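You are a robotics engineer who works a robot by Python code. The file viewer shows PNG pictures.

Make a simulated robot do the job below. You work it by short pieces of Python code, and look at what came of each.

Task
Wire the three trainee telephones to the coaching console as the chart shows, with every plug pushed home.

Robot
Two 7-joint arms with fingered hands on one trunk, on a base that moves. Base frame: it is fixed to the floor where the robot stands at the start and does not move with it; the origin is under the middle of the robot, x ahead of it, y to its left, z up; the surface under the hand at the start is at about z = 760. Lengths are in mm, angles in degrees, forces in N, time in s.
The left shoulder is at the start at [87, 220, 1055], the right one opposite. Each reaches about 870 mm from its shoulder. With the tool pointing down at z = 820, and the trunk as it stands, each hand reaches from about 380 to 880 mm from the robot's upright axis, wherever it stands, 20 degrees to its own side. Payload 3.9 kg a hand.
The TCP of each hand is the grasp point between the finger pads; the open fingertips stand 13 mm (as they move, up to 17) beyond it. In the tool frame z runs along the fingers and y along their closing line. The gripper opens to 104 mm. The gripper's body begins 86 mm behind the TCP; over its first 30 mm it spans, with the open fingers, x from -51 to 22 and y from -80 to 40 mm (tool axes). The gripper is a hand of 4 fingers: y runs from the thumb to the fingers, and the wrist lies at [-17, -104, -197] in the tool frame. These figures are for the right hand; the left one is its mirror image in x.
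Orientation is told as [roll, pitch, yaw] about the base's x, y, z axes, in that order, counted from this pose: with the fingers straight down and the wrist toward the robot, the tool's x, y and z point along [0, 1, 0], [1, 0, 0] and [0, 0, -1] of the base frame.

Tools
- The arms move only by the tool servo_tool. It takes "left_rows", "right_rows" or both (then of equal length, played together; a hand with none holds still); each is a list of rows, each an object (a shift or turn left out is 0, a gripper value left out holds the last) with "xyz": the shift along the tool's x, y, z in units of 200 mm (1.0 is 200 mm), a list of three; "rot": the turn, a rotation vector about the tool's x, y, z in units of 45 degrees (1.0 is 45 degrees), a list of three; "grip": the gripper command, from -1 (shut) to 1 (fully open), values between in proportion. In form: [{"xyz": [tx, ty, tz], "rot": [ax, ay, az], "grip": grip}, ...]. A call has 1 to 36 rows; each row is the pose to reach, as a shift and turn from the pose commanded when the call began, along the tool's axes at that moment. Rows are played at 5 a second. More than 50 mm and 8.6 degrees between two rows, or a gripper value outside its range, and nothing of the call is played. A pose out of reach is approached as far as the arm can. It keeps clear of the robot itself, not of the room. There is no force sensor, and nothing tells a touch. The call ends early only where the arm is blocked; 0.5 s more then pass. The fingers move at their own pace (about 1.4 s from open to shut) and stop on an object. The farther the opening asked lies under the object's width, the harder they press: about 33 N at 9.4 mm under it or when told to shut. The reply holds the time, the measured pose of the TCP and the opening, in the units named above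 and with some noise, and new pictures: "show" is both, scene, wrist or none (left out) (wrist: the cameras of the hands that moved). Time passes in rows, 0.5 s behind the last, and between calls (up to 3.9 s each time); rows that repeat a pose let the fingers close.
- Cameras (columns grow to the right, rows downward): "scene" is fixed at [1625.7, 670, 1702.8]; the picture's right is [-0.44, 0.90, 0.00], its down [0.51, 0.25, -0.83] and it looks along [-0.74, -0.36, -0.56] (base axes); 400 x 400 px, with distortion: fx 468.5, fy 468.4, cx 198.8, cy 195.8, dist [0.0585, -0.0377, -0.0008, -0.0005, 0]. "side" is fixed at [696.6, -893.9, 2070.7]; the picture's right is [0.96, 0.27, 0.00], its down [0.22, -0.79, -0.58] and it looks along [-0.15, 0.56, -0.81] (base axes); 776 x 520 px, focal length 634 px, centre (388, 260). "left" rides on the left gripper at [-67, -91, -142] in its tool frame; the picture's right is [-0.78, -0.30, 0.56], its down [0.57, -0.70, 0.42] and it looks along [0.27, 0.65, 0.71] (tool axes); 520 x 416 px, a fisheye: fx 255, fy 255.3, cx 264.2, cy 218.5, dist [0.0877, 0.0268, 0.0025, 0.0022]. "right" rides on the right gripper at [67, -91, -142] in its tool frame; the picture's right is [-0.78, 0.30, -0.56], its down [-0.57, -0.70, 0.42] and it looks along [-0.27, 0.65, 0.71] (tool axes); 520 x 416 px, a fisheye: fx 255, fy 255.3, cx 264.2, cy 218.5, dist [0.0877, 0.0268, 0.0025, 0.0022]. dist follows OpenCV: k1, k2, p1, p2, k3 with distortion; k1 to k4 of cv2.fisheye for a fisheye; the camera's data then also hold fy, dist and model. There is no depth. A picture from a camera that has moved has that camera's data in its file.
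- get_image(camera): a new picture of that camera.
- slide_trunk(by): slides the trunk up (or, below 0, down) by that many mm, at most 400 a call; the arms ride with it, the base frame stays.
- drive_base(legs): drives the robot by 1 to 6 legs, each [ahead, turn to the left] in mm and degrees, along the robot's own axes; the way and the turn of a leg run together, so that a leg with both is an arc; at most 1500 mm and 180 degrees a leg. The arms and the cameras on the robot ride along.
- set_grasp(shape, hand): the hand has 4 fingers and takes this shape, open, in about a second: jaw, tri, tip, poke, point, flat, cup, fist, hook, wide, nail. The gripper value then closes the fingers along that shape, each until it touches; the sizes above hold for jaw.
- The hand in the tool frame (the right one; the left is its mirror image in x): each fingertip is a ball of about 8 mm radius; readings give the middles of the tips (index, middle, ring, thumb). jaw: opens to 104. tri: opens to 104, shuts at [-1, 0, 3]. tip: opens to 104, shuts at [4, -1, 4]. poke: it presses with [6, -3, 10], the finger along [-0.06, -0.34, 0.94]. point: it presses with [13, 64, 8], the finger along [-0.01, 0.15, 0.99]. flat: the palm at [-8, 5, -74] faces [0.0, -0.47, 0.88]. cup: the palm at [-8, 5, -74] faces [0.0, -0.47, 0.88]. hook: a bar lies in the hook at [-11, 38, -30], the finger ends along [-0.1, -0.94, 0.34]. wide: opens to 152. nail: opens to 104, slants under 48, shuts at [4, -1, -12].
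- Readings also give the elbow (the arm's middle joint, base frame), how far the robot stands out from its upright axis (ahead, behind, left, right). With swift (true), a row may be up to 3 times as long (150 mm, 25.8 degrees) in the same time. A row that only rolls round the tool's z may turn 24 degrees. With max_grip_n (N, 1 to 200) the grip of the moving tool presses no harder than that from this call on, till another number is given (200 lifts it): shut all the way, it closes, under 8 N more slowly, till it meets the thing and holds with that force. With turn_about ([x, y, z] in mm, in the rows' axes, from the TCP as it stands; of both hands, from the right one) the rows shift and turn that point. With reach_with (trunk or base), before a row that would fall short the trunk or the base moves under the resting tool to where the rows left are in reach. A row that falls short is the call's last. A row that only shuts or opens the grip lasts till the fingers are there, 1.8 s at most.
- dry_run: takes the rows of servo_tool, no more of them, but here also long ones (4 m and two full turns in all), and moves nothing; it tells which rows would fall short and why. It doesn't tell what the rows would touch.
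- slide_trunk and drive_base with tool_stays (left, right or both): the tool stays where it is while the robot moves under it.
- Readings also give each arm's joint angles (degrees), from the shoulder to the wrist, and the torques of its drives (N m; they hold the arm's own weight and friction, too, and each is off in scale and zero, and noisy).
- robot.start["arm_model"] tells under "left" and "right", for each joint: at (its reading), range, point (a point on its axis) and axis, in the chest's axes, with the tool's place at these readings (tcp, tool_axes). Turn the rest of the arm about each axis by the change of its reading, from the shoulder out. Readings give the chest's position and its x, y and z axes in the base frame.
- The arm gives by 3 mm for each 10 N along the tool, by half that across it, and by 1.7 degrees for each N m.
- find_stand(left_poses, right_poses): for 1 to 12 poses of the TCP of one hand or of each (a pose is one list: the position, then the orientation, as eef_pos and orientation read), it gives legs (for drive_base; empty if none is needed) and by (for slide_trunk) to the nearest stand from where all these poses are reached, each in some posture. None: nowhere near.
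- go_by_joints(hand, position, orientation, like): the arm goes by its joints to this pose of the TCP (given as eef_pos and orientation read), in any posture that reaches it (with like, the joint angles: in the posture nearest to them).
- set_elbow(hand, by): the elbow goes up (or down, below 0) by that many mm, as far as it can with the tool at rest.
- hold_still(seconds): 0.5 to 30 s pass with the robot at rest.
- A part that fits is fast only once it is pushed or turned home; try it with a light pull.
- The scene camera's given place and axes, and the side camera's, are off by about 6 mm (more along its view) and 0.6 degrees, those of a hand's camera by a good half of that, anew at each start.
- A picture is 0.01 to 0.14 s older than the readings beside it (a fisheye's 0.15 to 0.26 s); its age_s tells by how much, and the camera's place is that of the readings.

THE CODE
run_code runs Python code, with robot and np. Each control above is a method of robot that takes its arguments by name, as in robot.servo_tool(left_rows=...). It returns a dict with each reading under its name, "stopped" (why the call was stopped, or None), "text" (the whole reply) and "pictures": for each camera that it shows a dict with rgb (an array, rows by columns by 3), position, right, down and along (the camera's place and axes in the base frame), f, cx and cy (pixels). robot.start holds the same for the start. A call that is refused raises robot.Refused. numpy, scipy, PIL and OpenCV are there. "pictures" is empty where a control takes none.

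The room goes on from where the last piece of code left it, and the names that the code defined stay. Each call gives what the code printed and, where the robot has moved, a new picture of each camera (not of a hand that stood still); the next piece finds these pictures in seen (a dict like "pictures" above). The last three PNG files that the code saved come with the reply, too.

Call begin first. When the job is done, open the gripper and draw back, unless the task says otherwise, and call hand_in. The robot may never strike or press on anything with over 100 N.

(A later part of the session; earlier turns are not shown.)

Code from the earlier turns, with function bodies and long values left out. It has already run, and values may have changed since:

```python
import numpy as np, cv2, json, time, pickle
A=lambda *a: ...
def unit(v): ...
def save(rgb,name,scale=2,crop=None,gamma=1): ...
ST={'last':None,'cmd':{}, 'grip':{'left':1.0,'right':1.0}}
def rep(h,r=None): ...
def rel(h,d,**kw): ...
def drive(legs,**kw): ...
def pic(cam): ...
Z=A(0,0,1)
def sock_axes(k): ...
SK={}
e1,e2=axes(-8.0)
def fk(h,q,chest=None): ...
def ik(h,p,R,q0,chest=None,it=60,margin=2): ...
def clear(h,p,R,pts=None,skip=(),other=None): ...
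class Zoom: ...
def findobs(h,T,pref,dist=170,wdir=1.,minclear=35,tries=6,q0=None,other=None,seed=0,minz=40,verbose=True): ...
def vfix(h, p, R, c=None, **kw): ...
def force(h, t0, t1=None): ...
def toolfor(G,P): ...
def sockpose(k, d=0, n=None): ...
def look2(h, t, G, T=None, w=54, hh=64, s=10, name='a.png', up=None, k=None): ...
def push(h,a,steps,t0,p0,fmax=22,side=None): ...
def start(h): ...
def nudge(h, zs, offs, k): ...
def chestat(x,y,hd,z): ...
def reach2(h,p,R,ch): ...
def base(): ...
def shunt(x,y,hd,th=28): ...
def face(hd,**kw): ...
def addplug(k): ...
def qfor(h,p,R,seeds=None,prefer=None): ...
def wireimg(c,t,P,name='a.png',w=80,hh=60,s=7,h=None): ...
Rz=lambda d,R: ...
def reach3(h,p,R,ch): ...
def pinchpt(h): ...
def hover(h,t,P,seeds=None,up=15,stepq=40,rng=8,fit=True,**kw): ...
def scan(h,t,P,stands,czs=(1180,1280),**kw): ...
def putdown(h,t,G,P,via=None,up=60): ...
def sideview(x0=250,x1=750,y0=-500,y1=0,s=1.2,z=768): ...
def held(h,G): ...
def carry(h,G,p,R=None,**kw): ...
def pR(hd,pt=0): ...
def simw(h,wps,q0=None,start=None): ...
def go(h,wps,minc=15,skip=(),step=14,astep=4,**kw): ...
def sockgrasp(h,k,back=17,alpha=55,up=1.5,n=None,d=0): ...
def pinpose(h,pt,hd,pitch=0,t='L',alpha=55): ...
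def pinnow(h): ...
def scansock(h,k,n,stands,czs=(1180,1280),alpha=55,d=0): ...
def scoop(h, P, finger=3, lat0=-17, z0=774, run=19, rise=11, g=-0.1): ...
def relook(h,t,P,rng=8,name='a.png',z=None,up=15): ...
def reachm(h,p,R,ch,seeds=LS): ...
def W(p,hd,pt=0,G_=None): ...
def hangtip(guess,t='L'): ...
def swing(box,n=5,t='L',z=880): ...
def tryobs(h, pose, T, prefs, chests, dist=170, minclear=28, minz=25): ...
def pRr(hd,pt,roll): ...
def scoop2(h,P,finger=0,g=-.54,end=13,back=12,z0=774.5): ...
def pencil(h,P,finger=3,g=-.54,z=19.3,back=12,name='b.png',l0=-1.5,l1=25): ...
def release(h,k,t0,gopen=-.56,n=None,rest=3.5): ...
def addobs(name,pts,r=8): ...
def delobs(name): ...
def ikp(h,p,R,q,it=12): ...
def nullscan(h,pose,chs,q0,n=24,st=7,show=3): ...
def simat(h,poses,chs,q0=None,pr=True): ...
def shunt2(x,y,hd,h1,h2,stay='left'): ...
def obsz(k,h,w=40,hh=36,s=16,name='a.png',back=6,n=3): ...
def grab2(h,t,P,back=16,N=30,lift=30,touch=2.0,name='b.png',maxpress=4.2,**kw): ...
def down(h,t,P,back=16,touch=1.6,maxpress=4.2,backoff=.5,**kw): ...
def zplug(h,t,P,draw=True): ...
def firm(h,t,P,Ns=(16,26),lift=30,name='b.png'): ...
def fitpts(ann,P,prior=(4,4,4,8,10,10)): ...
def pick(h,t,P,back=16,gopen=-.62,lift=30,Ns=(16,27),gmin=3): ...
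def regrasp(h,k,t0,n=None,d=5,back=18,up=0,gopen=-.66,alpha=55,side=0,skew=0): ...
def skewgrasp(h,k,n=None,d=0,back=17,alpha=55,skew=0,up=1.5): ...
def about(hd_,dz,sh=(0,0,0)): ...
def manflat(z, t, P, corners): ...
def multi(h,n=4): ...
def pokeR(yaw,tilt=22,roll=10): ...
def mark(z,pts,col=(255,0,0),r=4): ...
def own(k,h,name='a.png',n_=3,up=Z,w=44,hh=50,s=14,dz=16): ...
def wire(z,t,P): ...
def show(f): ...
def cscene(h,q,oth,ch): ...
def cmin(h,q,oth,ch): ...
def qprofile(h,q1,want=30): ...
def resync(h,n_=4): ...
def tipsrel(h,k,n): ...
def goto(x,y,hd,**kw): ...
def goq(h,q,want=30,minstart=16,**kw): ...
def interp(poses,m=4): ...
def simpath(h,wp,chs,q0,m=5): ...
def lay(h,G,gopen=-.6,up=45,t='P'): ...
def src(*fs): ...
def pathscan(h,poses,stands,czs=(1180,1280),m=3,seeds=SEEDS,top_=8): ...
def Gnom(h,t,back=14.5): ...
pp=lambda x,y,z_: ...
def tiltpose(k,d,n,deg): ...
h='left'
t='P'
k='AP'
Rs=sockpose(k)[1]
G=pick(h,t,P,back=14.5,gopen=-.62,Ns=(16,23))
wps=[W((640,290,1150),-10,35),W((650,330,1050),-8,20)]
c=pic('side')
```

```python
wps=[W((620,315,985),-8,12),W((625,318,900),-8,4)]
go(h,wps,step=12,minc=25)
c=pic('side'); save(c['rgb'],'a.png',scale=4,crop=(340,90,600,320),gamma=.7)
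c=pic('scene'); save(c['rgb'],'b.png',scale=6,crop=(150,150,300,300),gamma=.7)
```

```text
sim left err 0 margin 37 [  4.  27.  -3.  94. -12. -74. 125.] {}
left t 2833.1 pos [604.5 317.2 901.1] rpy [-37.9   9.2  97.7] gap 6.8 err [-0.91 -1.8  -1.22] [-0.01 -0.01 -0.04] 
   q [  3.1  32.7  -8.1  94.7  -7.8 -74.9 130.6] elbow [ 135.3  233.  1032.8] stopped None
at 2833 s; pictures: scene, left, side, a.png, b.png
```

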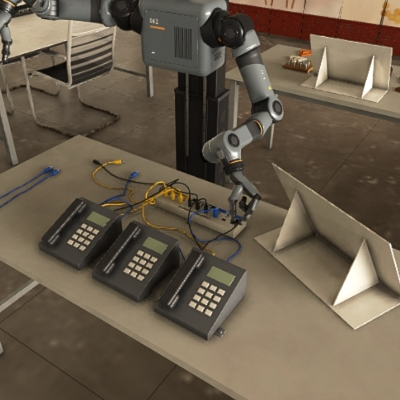

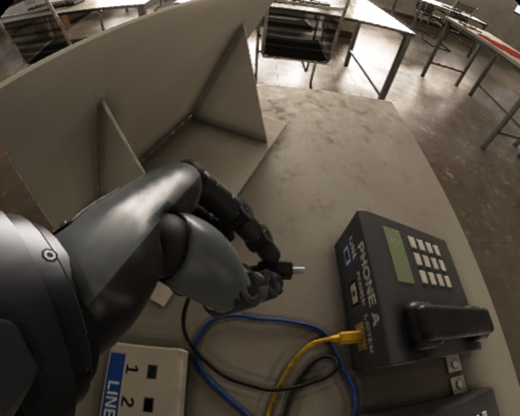

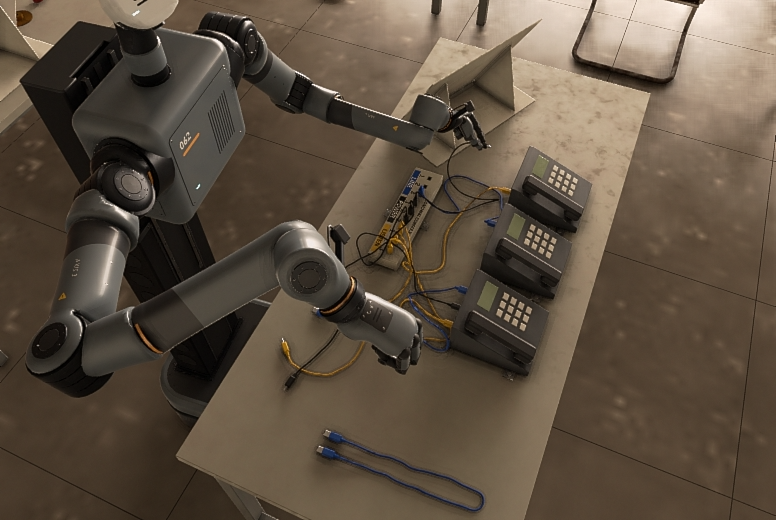

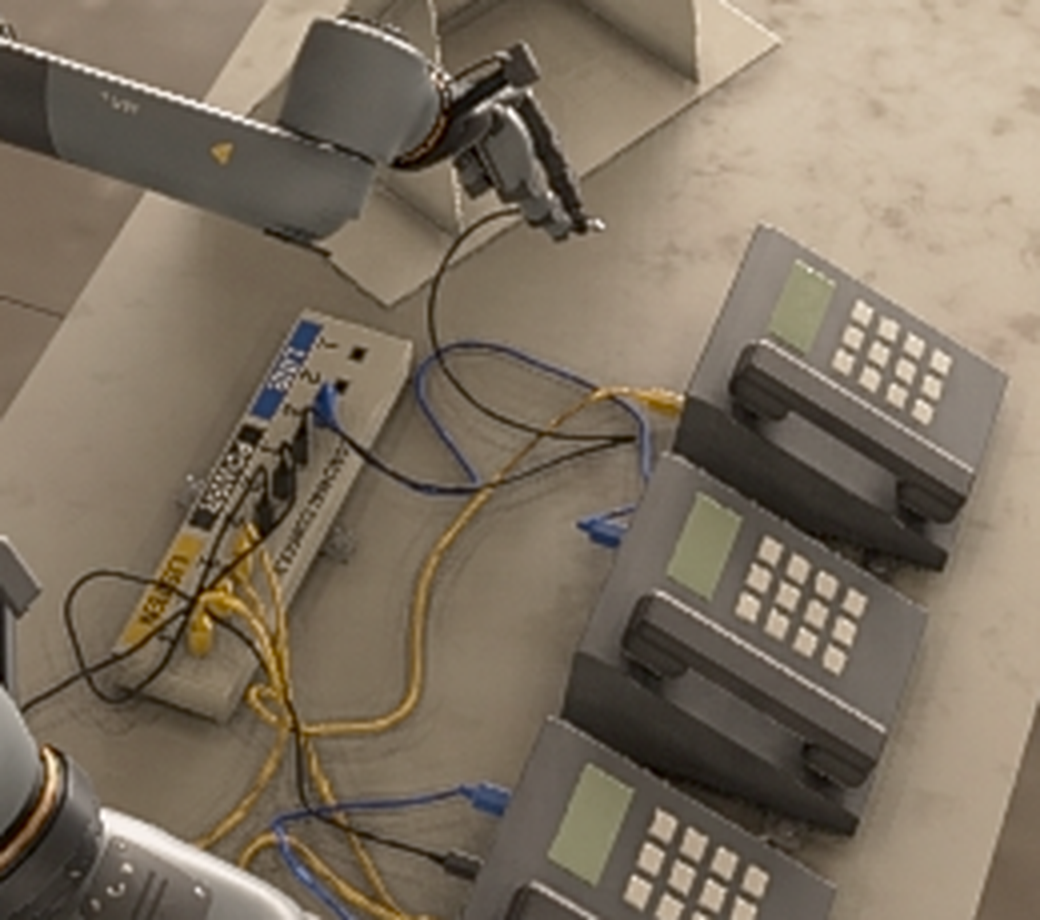

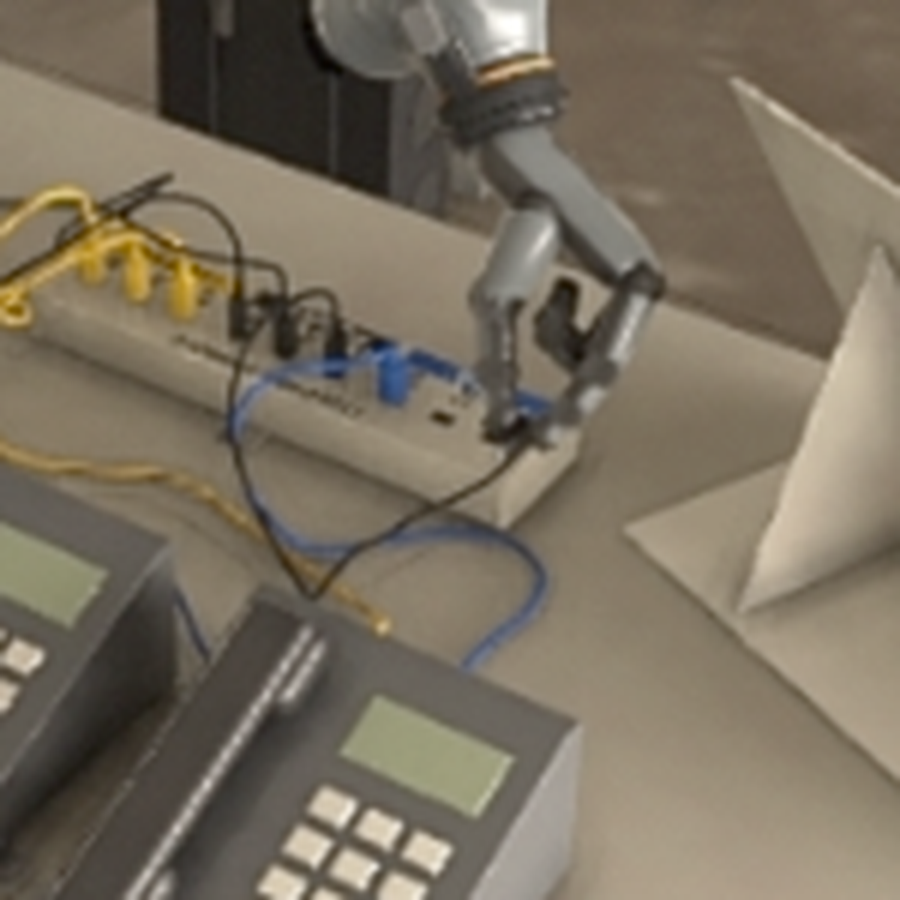

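```python
go(h,[toolfor(G,(SK[k]-e1*70+Z*35,Rs)),toolfor(G,sockpose(k,45))],step=10,minc=10)
o=tryobs('left',toolfor(G,sockpose(k,15)),SK[k]-e1*15,[(-.3,-.75,.55),(-.1,-.5,.85),(-.45,-.8,.35)],[(6,-141,-2,1280),(35,-137,10,1280),(35,-137,10,1220)])
```

```text
sim left err 0 margin 40 [ 17.  25. -11.  63. -14. -61. 132.] {'plugKL3': (33, 'hand16'), 'plugAY': (11, 'hand6')}
left t 2836.0 pos [658.  320.3 804.2] rpy [-33.9   7.9  98.2] gap 6.8 err [ 0.03 -1.39  0.33] [ 0.16  0.12 -0.14] 
   q [ 17.3  28.2 -15.6  63.3 -10.5 -62.  135.4] elbow [ 208.8  200.3 1036.8] stopped None
chest (6, -141, -2, 1280) worker err 0 margin 39 [ 25.  23. -11.  50. -15. -57. 133.]
obs right cost 6.9 q [ 73.  -7. -84.  44.  57. -52.  75.] cam [ 556.   92. 1050.] d 368 dir [-0.41 -0.61  0.68] pix [105. 100.] {'phoneB': (33, 'hand2'), 'hsB': (32, 'hand11'), 'phoneC': (47, 'hand11')}
obs right cost 6.7 q [ 73.  -7. -85.  46.  71. -53. 115.] cam [ 594.   89. 1052.] d 358 dir [-0.32 -0.64  0.7 ] pix [ 73. 172.] {'phoneB': (47, 'hand4'), 'plugKY2': (46, 'hand12'), 'plugKY1': (40, 'hand6'), 'plugBL': (48, 'hand0'), 'archB': (46, 'hand5'), 'plugKP3': (33, 'hand5'), 'plugKP2': (33, 'hand5'), 'plugKP1': (33, 'hand5')}
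obs right cost 8.1 q [ 67.  -6. -77.  42.  64. -48.  58.] cam [ 551.   68. 1032.] d 374 dir [-0.42 -0.66  0.62] pix [154.  79.] {'phoneB': (33, 'hand13'), 'hsB': (32, 'hand14'), 'phoneC': (36, 'hand13'), 'plugKY2': (46, 'hand6'), 'plugKY1': (46, 'hand6'), 'plugKY3': (49, 'hand7'), 'plugKP3': (46, 'hand6'), 'plugKP2': (46, 'hand6')}
chest (35, -137, 10, 1280) worker err 0 margin 36 [ 33.  17. -26.  45. -13. -57. 136.]
obs right cost 5.3 q [ 48.   6. -50.  59.  74. -51.  73.] cam [ 618.   69. 1039.] d 356 dir [-0.25 -0.7   0.67] pix [209. 110.] {'phoneB': (33, 'hand14'), 'hsB': (47, 'hand14'), 'phoneC': (47, 'hand15'), 'plugBL': (42, 'hand11'), 'plugKL3': (36, 'hand5'), 'archB': (32, 'hand5'), 'plugKP3': (47, 'hand5'), 'plugKP2': (36, 'hand5'), 'plugKP1': (36, 'hand5'), 'other': (37, 'hand5/hand17')}
obs right cost 3.5 q [ 64.  -3. -60.  41.  66. -70.  93.] cam [ 640.  133. 1042.] d 311 dir [-0.22 -0.59  0.78] pix [ 85. 113.] {'phoneB': (33, 'hand4'), 'hsB': (33, 'hand14'), 'plugBL': (40, 'hand1'), 'plugKL3': (40, 'hand5'), 'archB': (33, 'hand5'), 'plugKP3': (40, 'hand5'), 'plugKP2': (40, 'hand5'), 'plugKP1': (40, 'hand5'), 'other': (46, 'hand7/hand17')}
obs right cost 6.7 q [ 42.   8. -54.  63.  26. -12.  -4.] cam [538.  28. 963.] d 372 dir [-0.45 -0.78  0.44] pix [171. 211.] {'phoneB': (33, 'hand5'), 'hsB': (33, 'hand6'), 'other': (40, 'hand3/hand17')}
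chest (35, -137, 10, 1220) worker err 0 margin 42 [ 31.  20. -23.  60. -11. -67. 130.]
obs right cost 4.4 q [ 57.   5. -56.  56.   1. -38.  42.] cam [ 582.   95. 1011.] d 330 dir [-0.38 -0.67  0.64] pix [ 73. 156.] {'hsB': (33, 'hand5'), 'other': (47, 'hand18/hand17')}
obs right cost 3.9 q [ 62.  -6. -46.  39.  13. -46.  61.] cam [ 625.  135. 1044.] d 315 dir [-0.26 -0.58  0.77] pix [ 73. 228.] {'phoneB': (33, 'hand5'), 'hsB': (34, 'hand12'), 'other': (38, 'hand18/hand17')}
obs right cost 5.8 q [ 46.   9. -51.  67.  28. -17.  -1.] cam [551.  41. 960.] d 354 dir [-0.44 -0.78  0.45] pix [160. 216.] {'phoneB': (32, 'hand5'), 'hsB': (32, 'hand7'), 'other': (37, 'hand2/hand19')}
at 2836 s; pictures: scene, left, side
```

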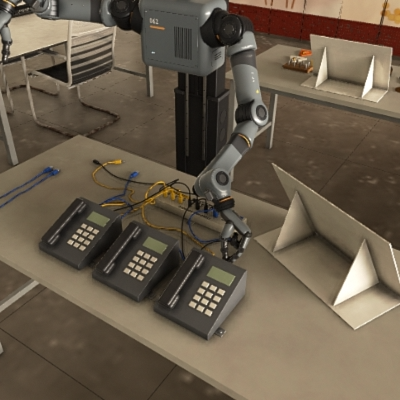

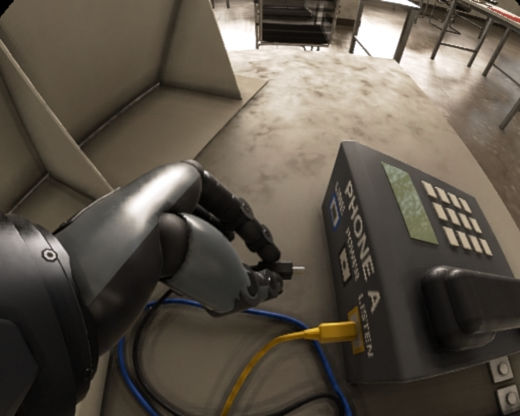

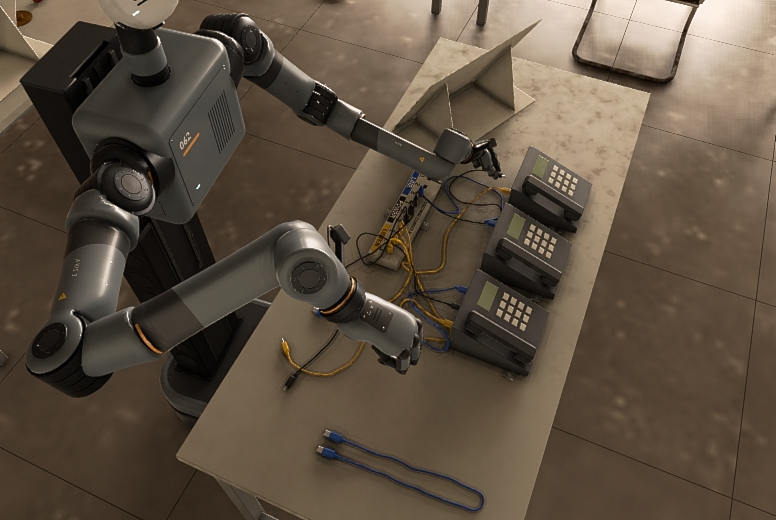

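```python
rel(h,-e1*12+Z*12,quiet=True,step=6)
face(11,tool_stays='left'); drive([[20,0]],tool_stays='left'); print(base()); rep(h)
qh,_,_,pts_=ik(h,*toolfor(G,sockpose(k,10)),A(ST['last'][h+'_joint angles']))
for sd in (0,1):
  qobs=findobs('right',SK[k]-e1*15,(-.37,-.8,.46),dist=200,minclear=28,minz=25,q0=[53,3,-52,45,21,-17,-3],other=(*toolfor(G,sockpose(k,10)),pts_),wdir=1.6,seed=sd)
po,Ro,_=fk('right',qobs)[:3]; print(po,{a:v for a,v in clear('right',po,Ro).items() if v[0]<50})
qup=qfor('right',po+Z*110,Ro,seeds=[qobs])
```

```text
base [7.5, -139.6, 11.4] None
base [28.9, -129.4, 11.3] None
[  28.9 -129.4   11.3]
left t 2841.0 pos [644.9 324.7 815.3] rpy [-34.    8.   98.6] gap 6.8 err [0. 0. 0.] [0. 0. 0.] 
   q [ 25.9  19.6 -24.8  60.2 -13.3 -62.9 133.4] elbow [ 195.4  200.8 1038.2] stopped None
obs right cost 3.1 q [ 56.  -1. -53.  37.  20. -11.  -5.] cam [600.  54. 965.] d 328 dir [-0.33 -0.8   0.5 ] pix [138. 134.] {'phoneB': (43, 'hand5'), 'hsB': (33, 'hand6'), 'other': (47, 'hand4/hand19')}
obs right cost 3.1 q [ 56.  -1. -53.  37.  20. -11.  -5.] cam [600.  54. 965.] d 328 dir [-0.33 -0.8   0.5 ] pix [138. 134.] {'phoneB': (43, 'hand5'), 'hsB': (33, 'hand6'), 'other': (47, 'hand4/hand19')}
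[753.39 136.08 918.53] {'phoneB': (43, 'hand5'), 'hsB': (33, 'hand6')}
qfor [ 63.  14. -62.  60.  25. -25.   8.] margin 37
at 2841 s; pictures: scene, right, left, side
```

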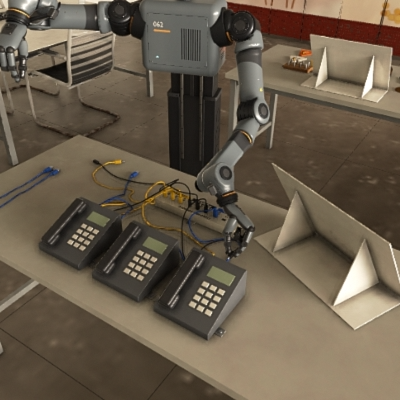

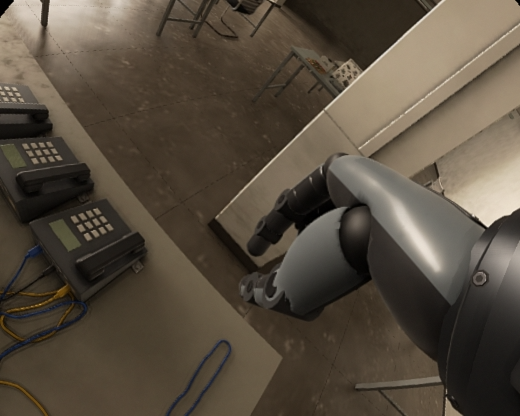

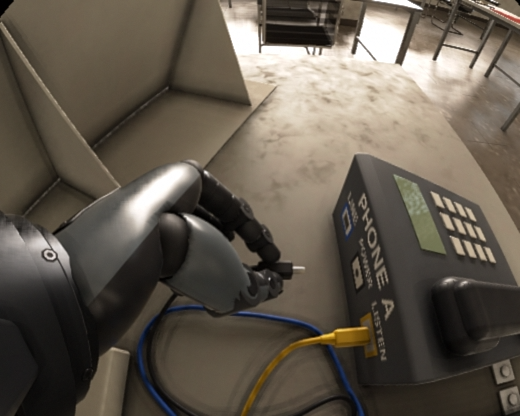

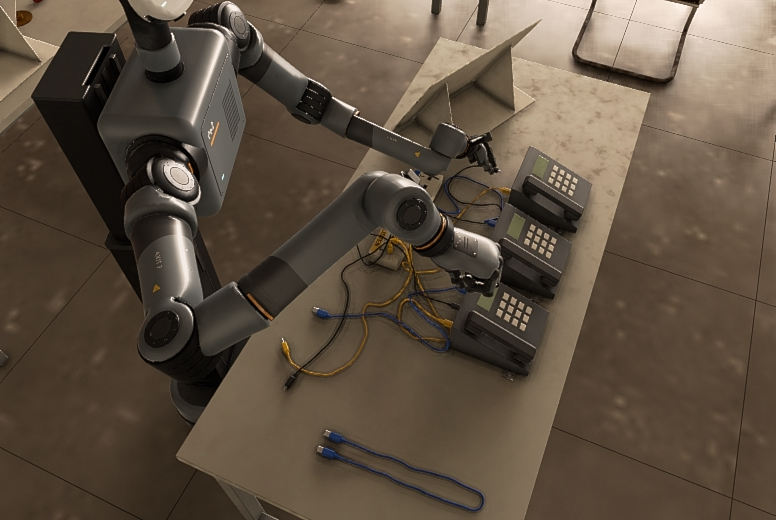

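```python
goq('right',qup)
go('right',[(po+Z*40,Ro),(po,Ro)],minc=24)
vfix(h,*toolfor(G,sockpose(k,45)),step=8); vfix(h,*toolfor(G,sockpose(k,24)),step=6)
out=look2(h,t,G,T=SK[k]-e1*22,w=60,hh=50,s=10.5); zo,zw,P,tp=out
print(P[0]-SK[k],zo.px(SK[k]),zw.px(SK[k]),zo.ex,zo.ey,zw.ex,zw.ey)
```

```text
goq guard start 323 goal 114 worst 114 z 1233/1029 min 1029
goq vias 0 clear 30
right t 2845.3 pos [ 752.5  136.1 1026.7] rpy [-33.3 -21.   77.4] gap 14.0 err [-1.06 -0.91 -0.64] [-0.03 -0.26  0.13] 
   q [ 63.1  14.  -62.5  59.5  24.1 -24.2   8.2] elbow [ 412.6 -276.3 1158.8] stopped None
right clear {}
sim right err 0 margin 25 [ 58.   2. -63.  36.  12.  -8.  13.] {'hsB': (33, 'hand6')}
right t 2847.6 pos [753.  135.6 917.9] rpy [-33.2 -21.1  77.3] gap 14.0 err [-0.39 -0.48 -0.63] [ 0.09 -0.14  0.08] 
   q [ 57.2   1.2 -59.6  36.3  14.4  -8.6   6.9] elbow [ 375.  -229.2 1120.8] stopped None
vfix d [ 10.76  -1.24 -11.32] [ 0.01 -0.06 -0.24]
vfix d [21.24 -2.77 -0.26] [ 0.02 -0.03 -0.3 ]
no sockets seen
loc right ['BP'] shift [-0.51  0.5  -0.12] [ 0.02 -0.02  0.03] rms 0.00
pred right {'tip': [376.0, 255.0], 'base': [274.0, 266.0], 'rear': [15.0, 294.0], 'boot': [-91.0, 306.0]}
pred left {'tip': [379.0, 248.0], 'base': [277.0, 242.0], 'rear': [14.0, 227.0], 'boot': [-94.0, 221.0]}
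[-24.84   5.9   -1.35] [537.23 237.18] [539.19 274.11] [ 0.94 -0.35  0.  ] [-0.18 -0.47 -0.86] [ 0.98 -0.14  0.15] [-0.08 -0.92 -0.38]
at 2852 s; pictures: scene, right, left, side, a.png
```

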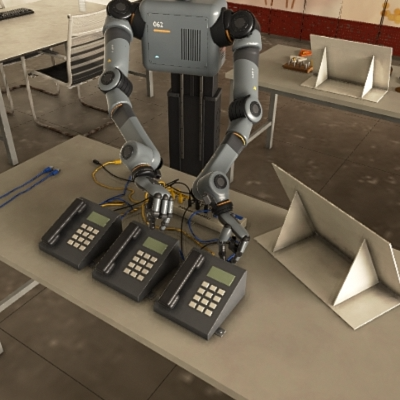

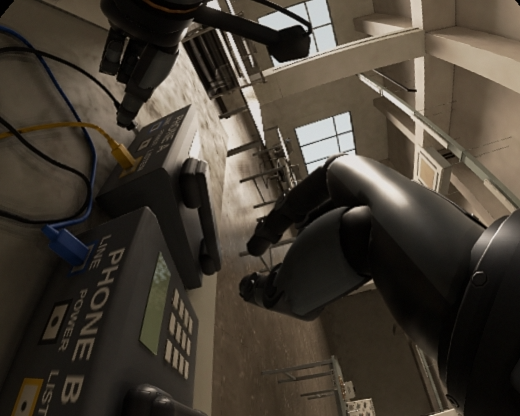

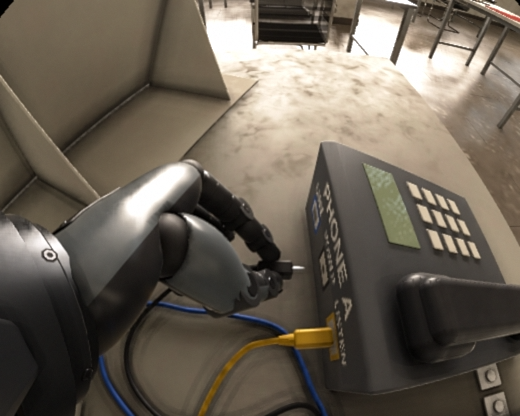

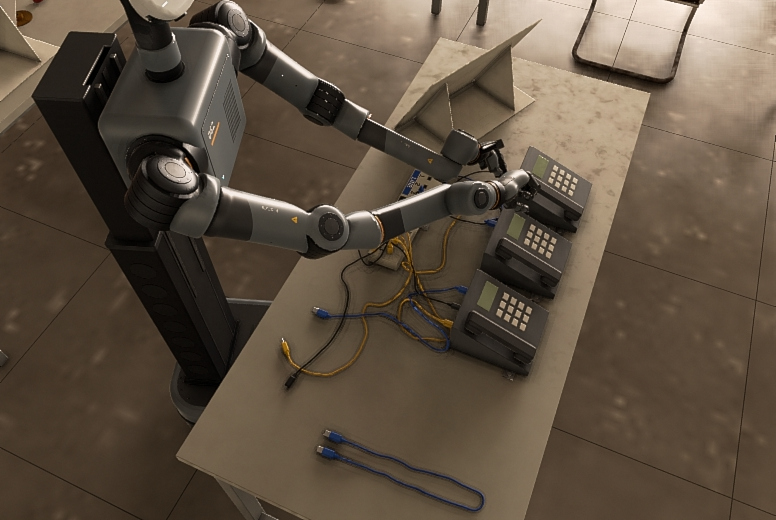

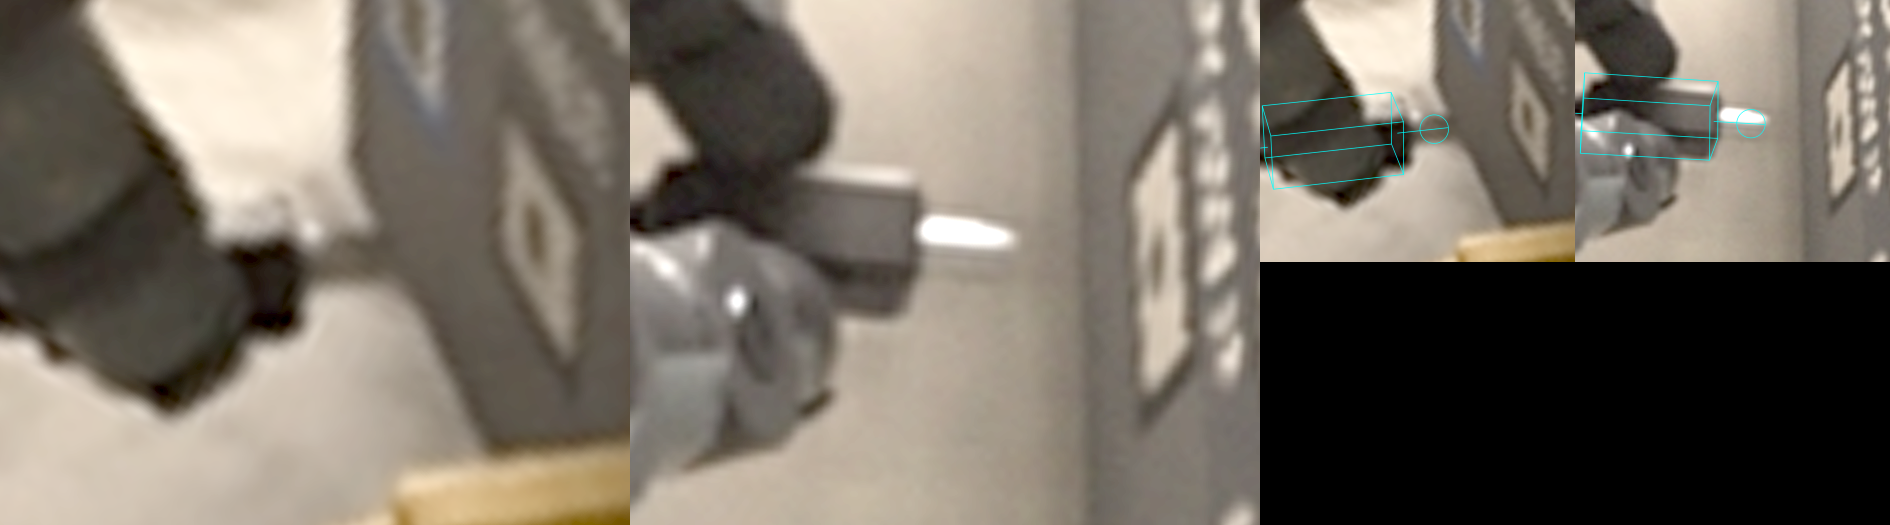

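```python
rel(h,e1*10,step=4,quiet=True,hold=2)
def twoview(k,w=44,hh=36,s=20,back=8,name='a.png',gam=.7):
    a=sock_axes(k)[2]; zs=[]
    for hh_ in ('right','left'):
        c=multi(hh_,4); up=unit(np.cross(a,c['position']-SK[k])); 
        if k[0]=='K': up=Z
        elif up[2]<0: up=-up
        z=Zoom(c,SK[k]+a*back,w=w,h=hh,s=s,up=up); zs.append(z)
    save(np.hstack([z.im for z in zs]),name,scale=1,gamma=gam)
    for z in zs: print('sock',z.px(SK[k]).round(),'10 out',z.px(SK[k]+a*10).round(),'ey',z.ey,'ex',z.ex)
    return zs
zs=twoview(k)
```

```text
sock [594. 360.] 10 out [400. 360.] ey [-0.07 -0.51 -0.86] ex [ 0.94 -0.33  0.12]
sock [596. 360.] 10 out [400. 359.] ey [-0.13 -0.92 -0.38] ex [ 0.97 -0.2   0.15]
at 2854 s; pictures: scene, left, side, a.png
```

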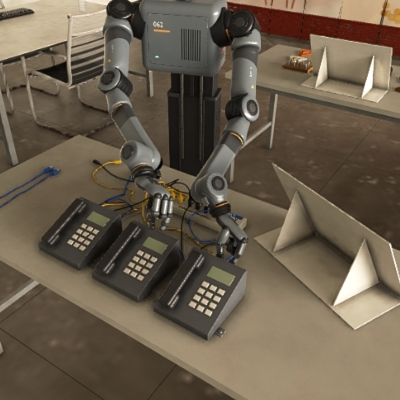

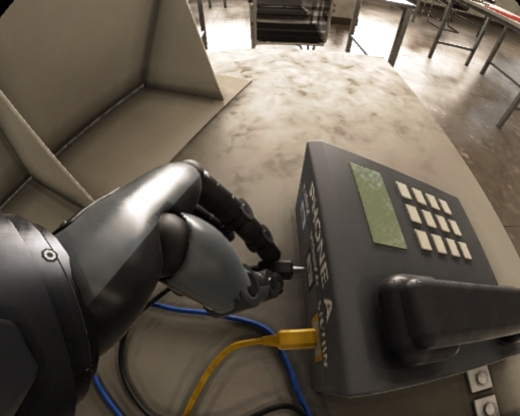

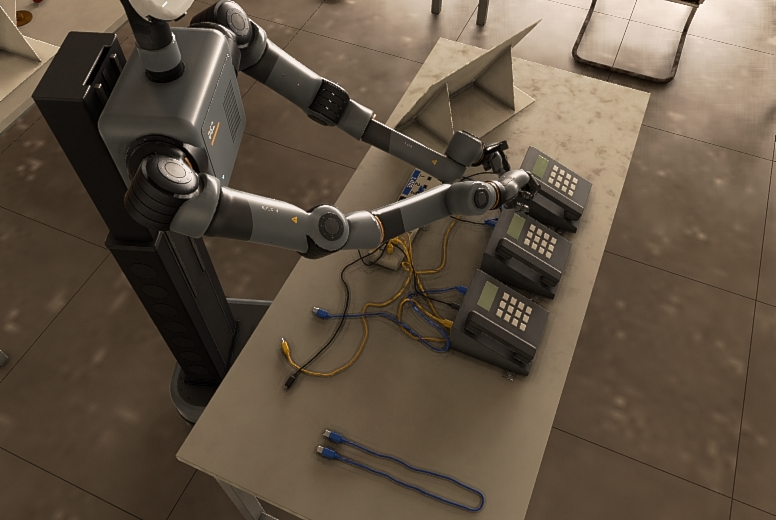

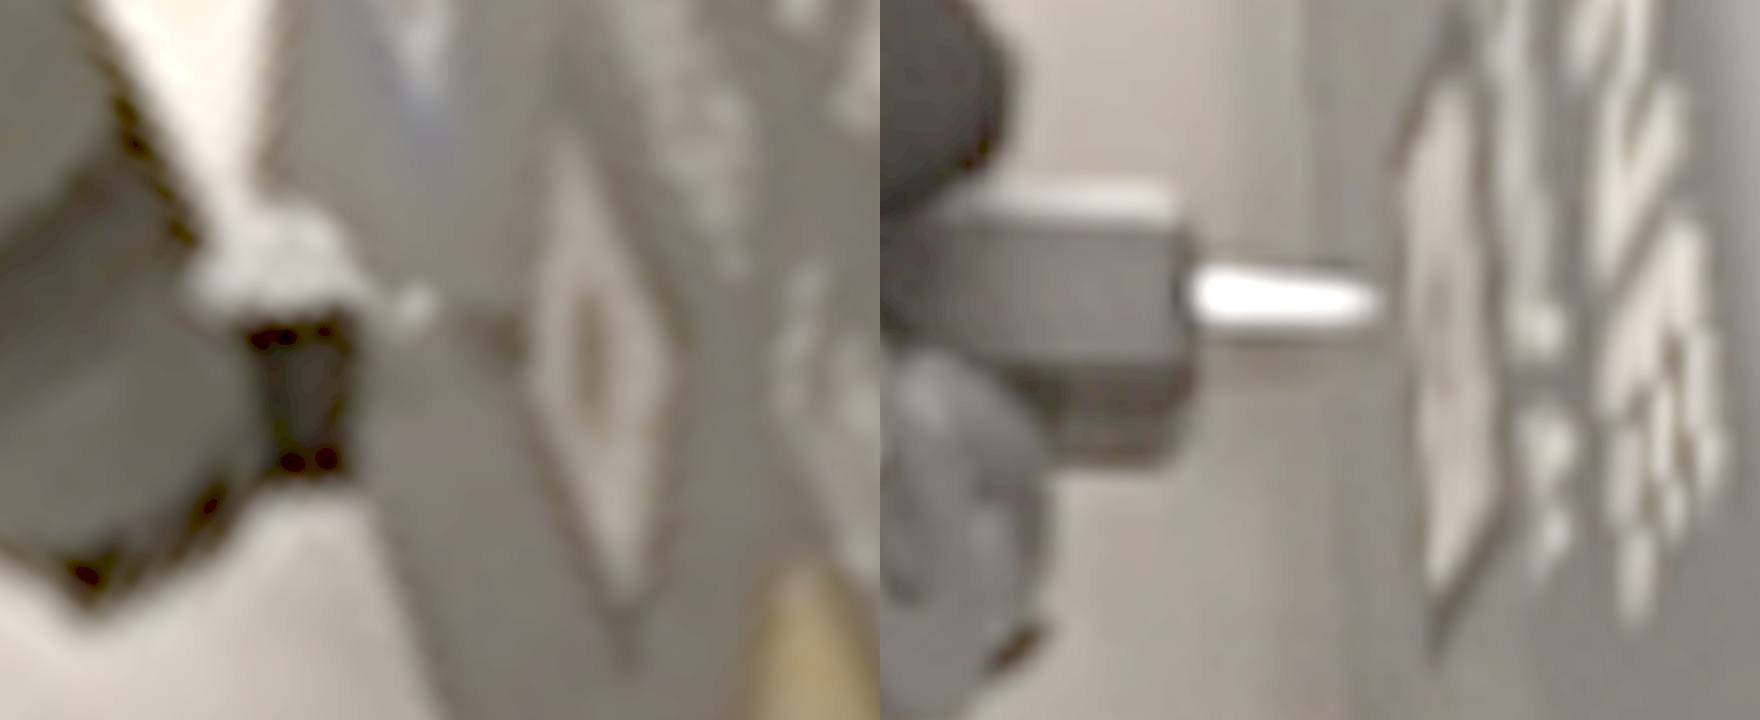

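```python
rel(h,-e2*.55-Z*.8,quiet=True,hold=2)
t0,p0=start(h)
push(h,e1,[2,1.5,1.5,1.5,1.5,1.5,1.5],t0,p0,fmax=6)
zs=twoview(k,w=60,hh=44,s=15,back=14)
```

```text
cmd 2.0 meas 1.0 side [-0.1 -1.1 -0.1] F [ 0.  0. -0.] gap 6.7
cmd 3.5 meas 1.8 side [-0.2 -1.8  1.3] F [-0.  1. -0.] gap 6.7
cmd 5.0 meas 5.0 side [-0.1 -0.7  0.7] F [-1.  0.  1.] gap 6.7
cmd 6.5 meas 4.7 side [0.1 0.5 0. ] F [-3.  2.  2.] gap 6.7
cmd 8.0 meas 6.1 side [0.1 0.5 0.1] F [-2.  3.  1.] gap 5.9
cmd 9.5 meas 7.1 side [0.1 0.8 2. ] F [-4.  4.  1.] gap 5.8
cmd 11.0 meas 8.4 side [0.  0.3 0.1] F [-5.  4.  1.] gap 5.8
sock [653. 329.] 10 out [508. 329.] ey [-0.07 -0.51 -0.86] ex [ 0.94 -0.32  0.11]
sock [658. 330.] 10 out [509. 329.] ey [-0.13 -0.91 -0.39] ex [ 0.98 -0.17  0.07]
at 2861 s; pictures: scene, left, side, a.png
```

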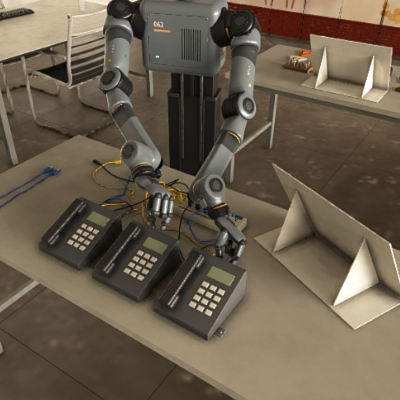

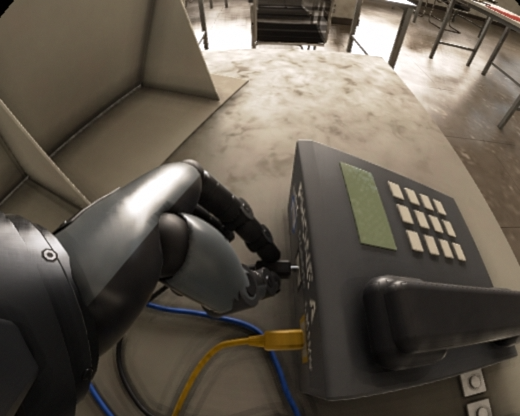

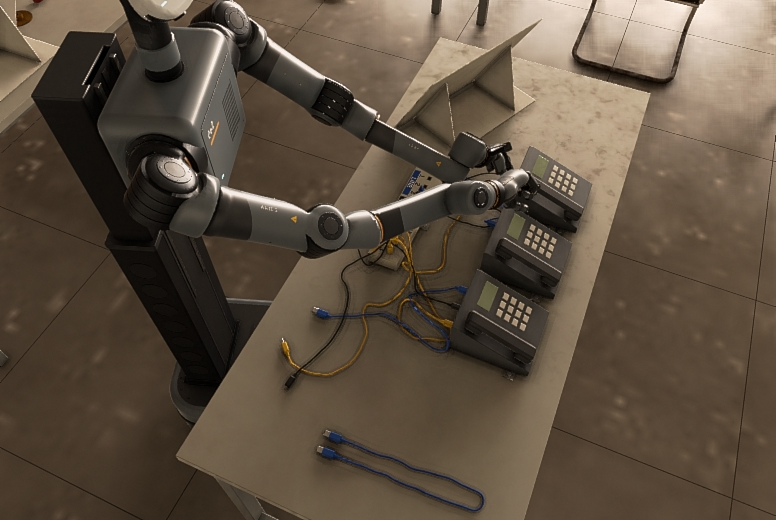

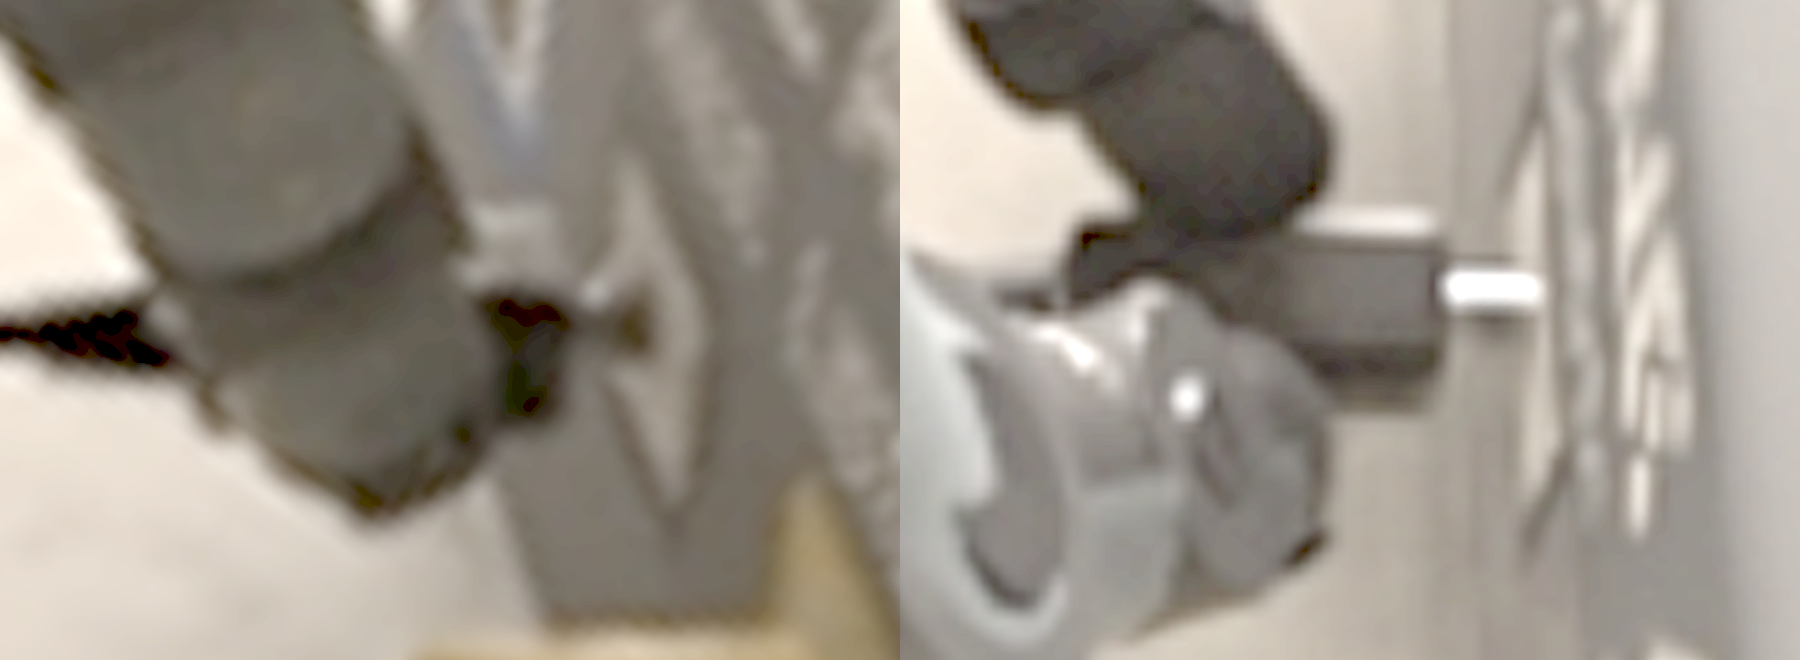

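```python
rel(h,e2*.8+Z*.2,quiet=True,hold=1)
for i in range(6):
    push(h,e1,[1.5],t0,p0,fmax=14)
    if ST['last'][h+'_finger_gap']<3 or -force(h,t0)@e1>14.5: break
zs=twoview(k,w=60,hh=44,s=15,back=14)
```

```text
cmd 12.5 meas 9.7 side [0.1 0.9 1.3] F [-8.  3.  2.] gap 5.8
cmd 14.0 meas 9.8 side [0.1 0.8 0.8] F [-10.   2.   3.] gap 5.8
cmd 15.5 meas 9.5 side [ 0.2  1.2 -0.8] F [-13.   2.   3.] gap 5.8
cmd 17.0 meas 12.1 side [0.1 0.5 0.5] F [-14.   2.   3.] gap 5.8
cmd 18.5 meas 14.4 side [0.2 1.2 1.4] F [-12.   2.   3.] gap 5.8
cmd 20.0 meas 14.5 side [0.1 0.9 1.6] F [-13.   2.   4.] gap 5.8
sock [653. 329.] 10 out [508. 330.] ey [-0.07 -0.51 -0.86] ex [ 0.94 -0.32  0.11]
sock [659. 330.] 10 out [509. 330.] ey [-0.13 -0.92 -0.38] ex [ 0.99 -0.16  0.04]
at 2866 s; pictures: scene, left, side, a.png
```

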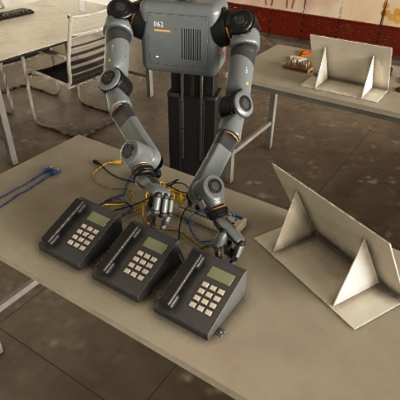

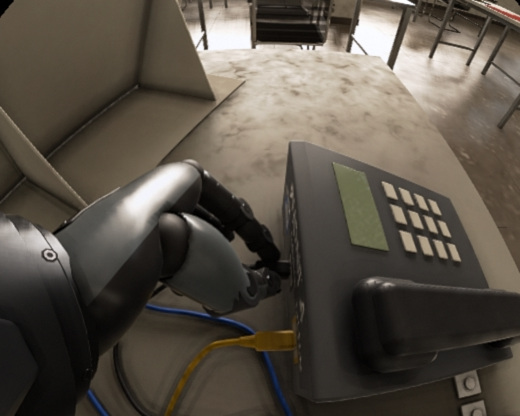

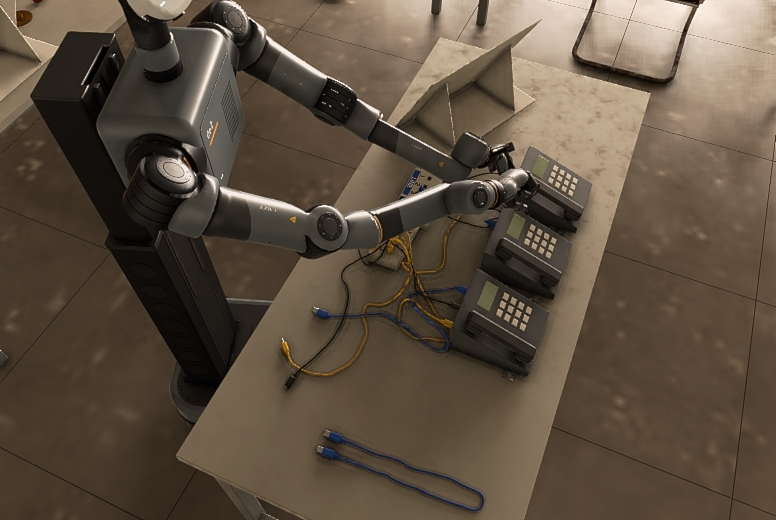

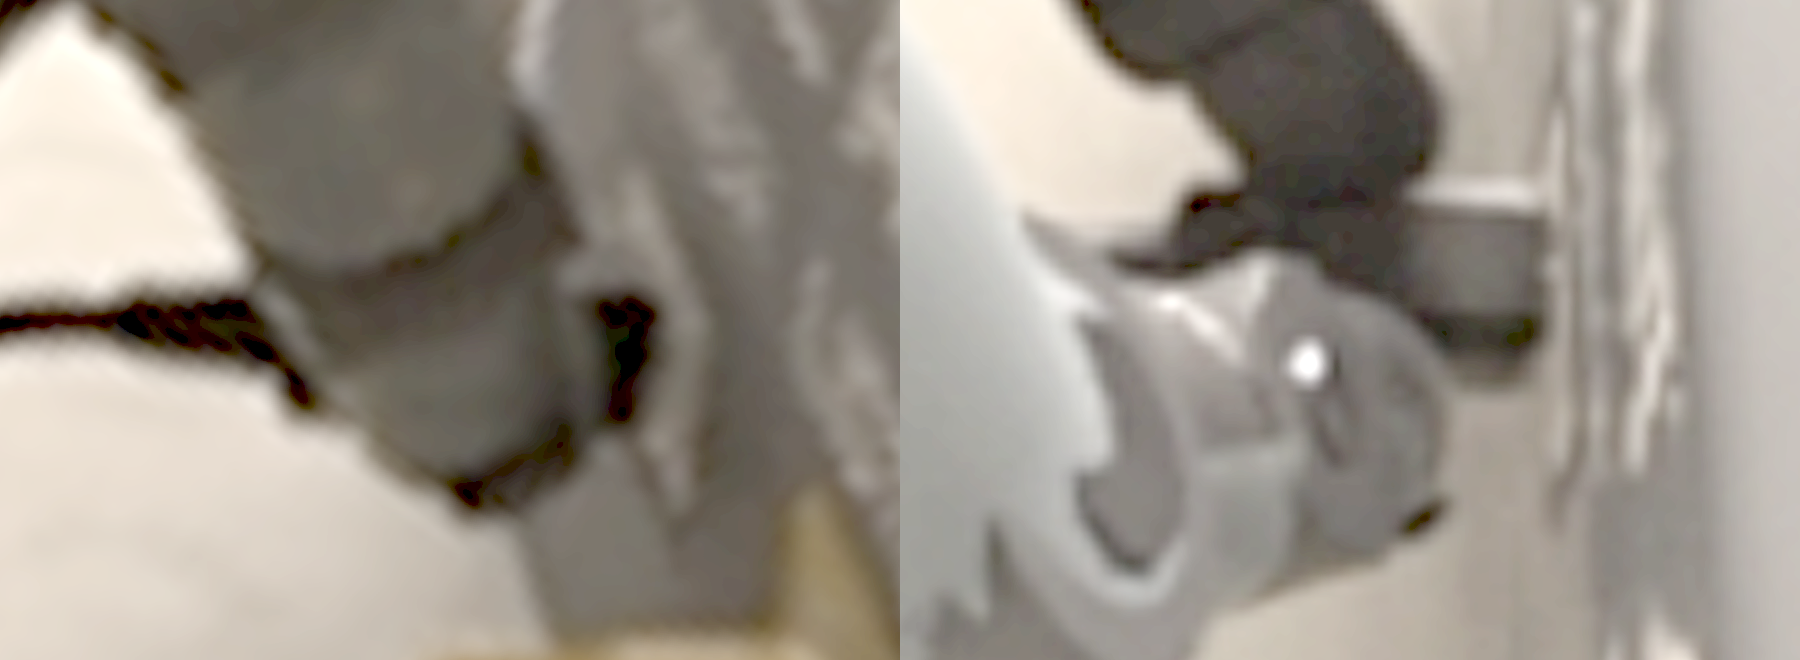

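```python
push(h,e1,[1.2,1.2,1.2],t0,p0,fmax=16.5)
zs=twoview(k,w=60,hh=44,s=15,back=14,name='b.png')
release(h,k,t0,gopen=-.66)
print(force(h,t0))
rel(h,Z*22-e1*2,step=4,quiet=True,hold=1)
zs=twoview(k,w=60,hh=44,s=15,back=14)
```

```text
cmd 21.2 meas 14.9 side [0.2 1.1 1.7] F [-17.  -0.   5.] gap 5.8
force limit
sock [652. 330.] 10 out [508. 329.] ey [-0.07 -0.51 -0.86] ex [ 0.94 -0.32  0.11]
sock [659. 330.] 10 out [509. 329.] ey [-0.13 -0.92 -0.37] ex [ 0.99 -0.15  0.04]
F before opening [-1.6   2.59  0.36]
open 20.4
[-0.24 -0.72  0.16]
sock [653. 330.] 10 out [508. 330.] ey [-0.07 -0.51 -0.86] ex [ 0.94 -0.32  0.11]
sock [658. 329.] 10 out [509. 330.] ey [-0.13 -0.93 -0.35] ex [ 0.99 -0.16  0.06]
at 2874 s; pictures: scene, left, side, b.png, a.png
```

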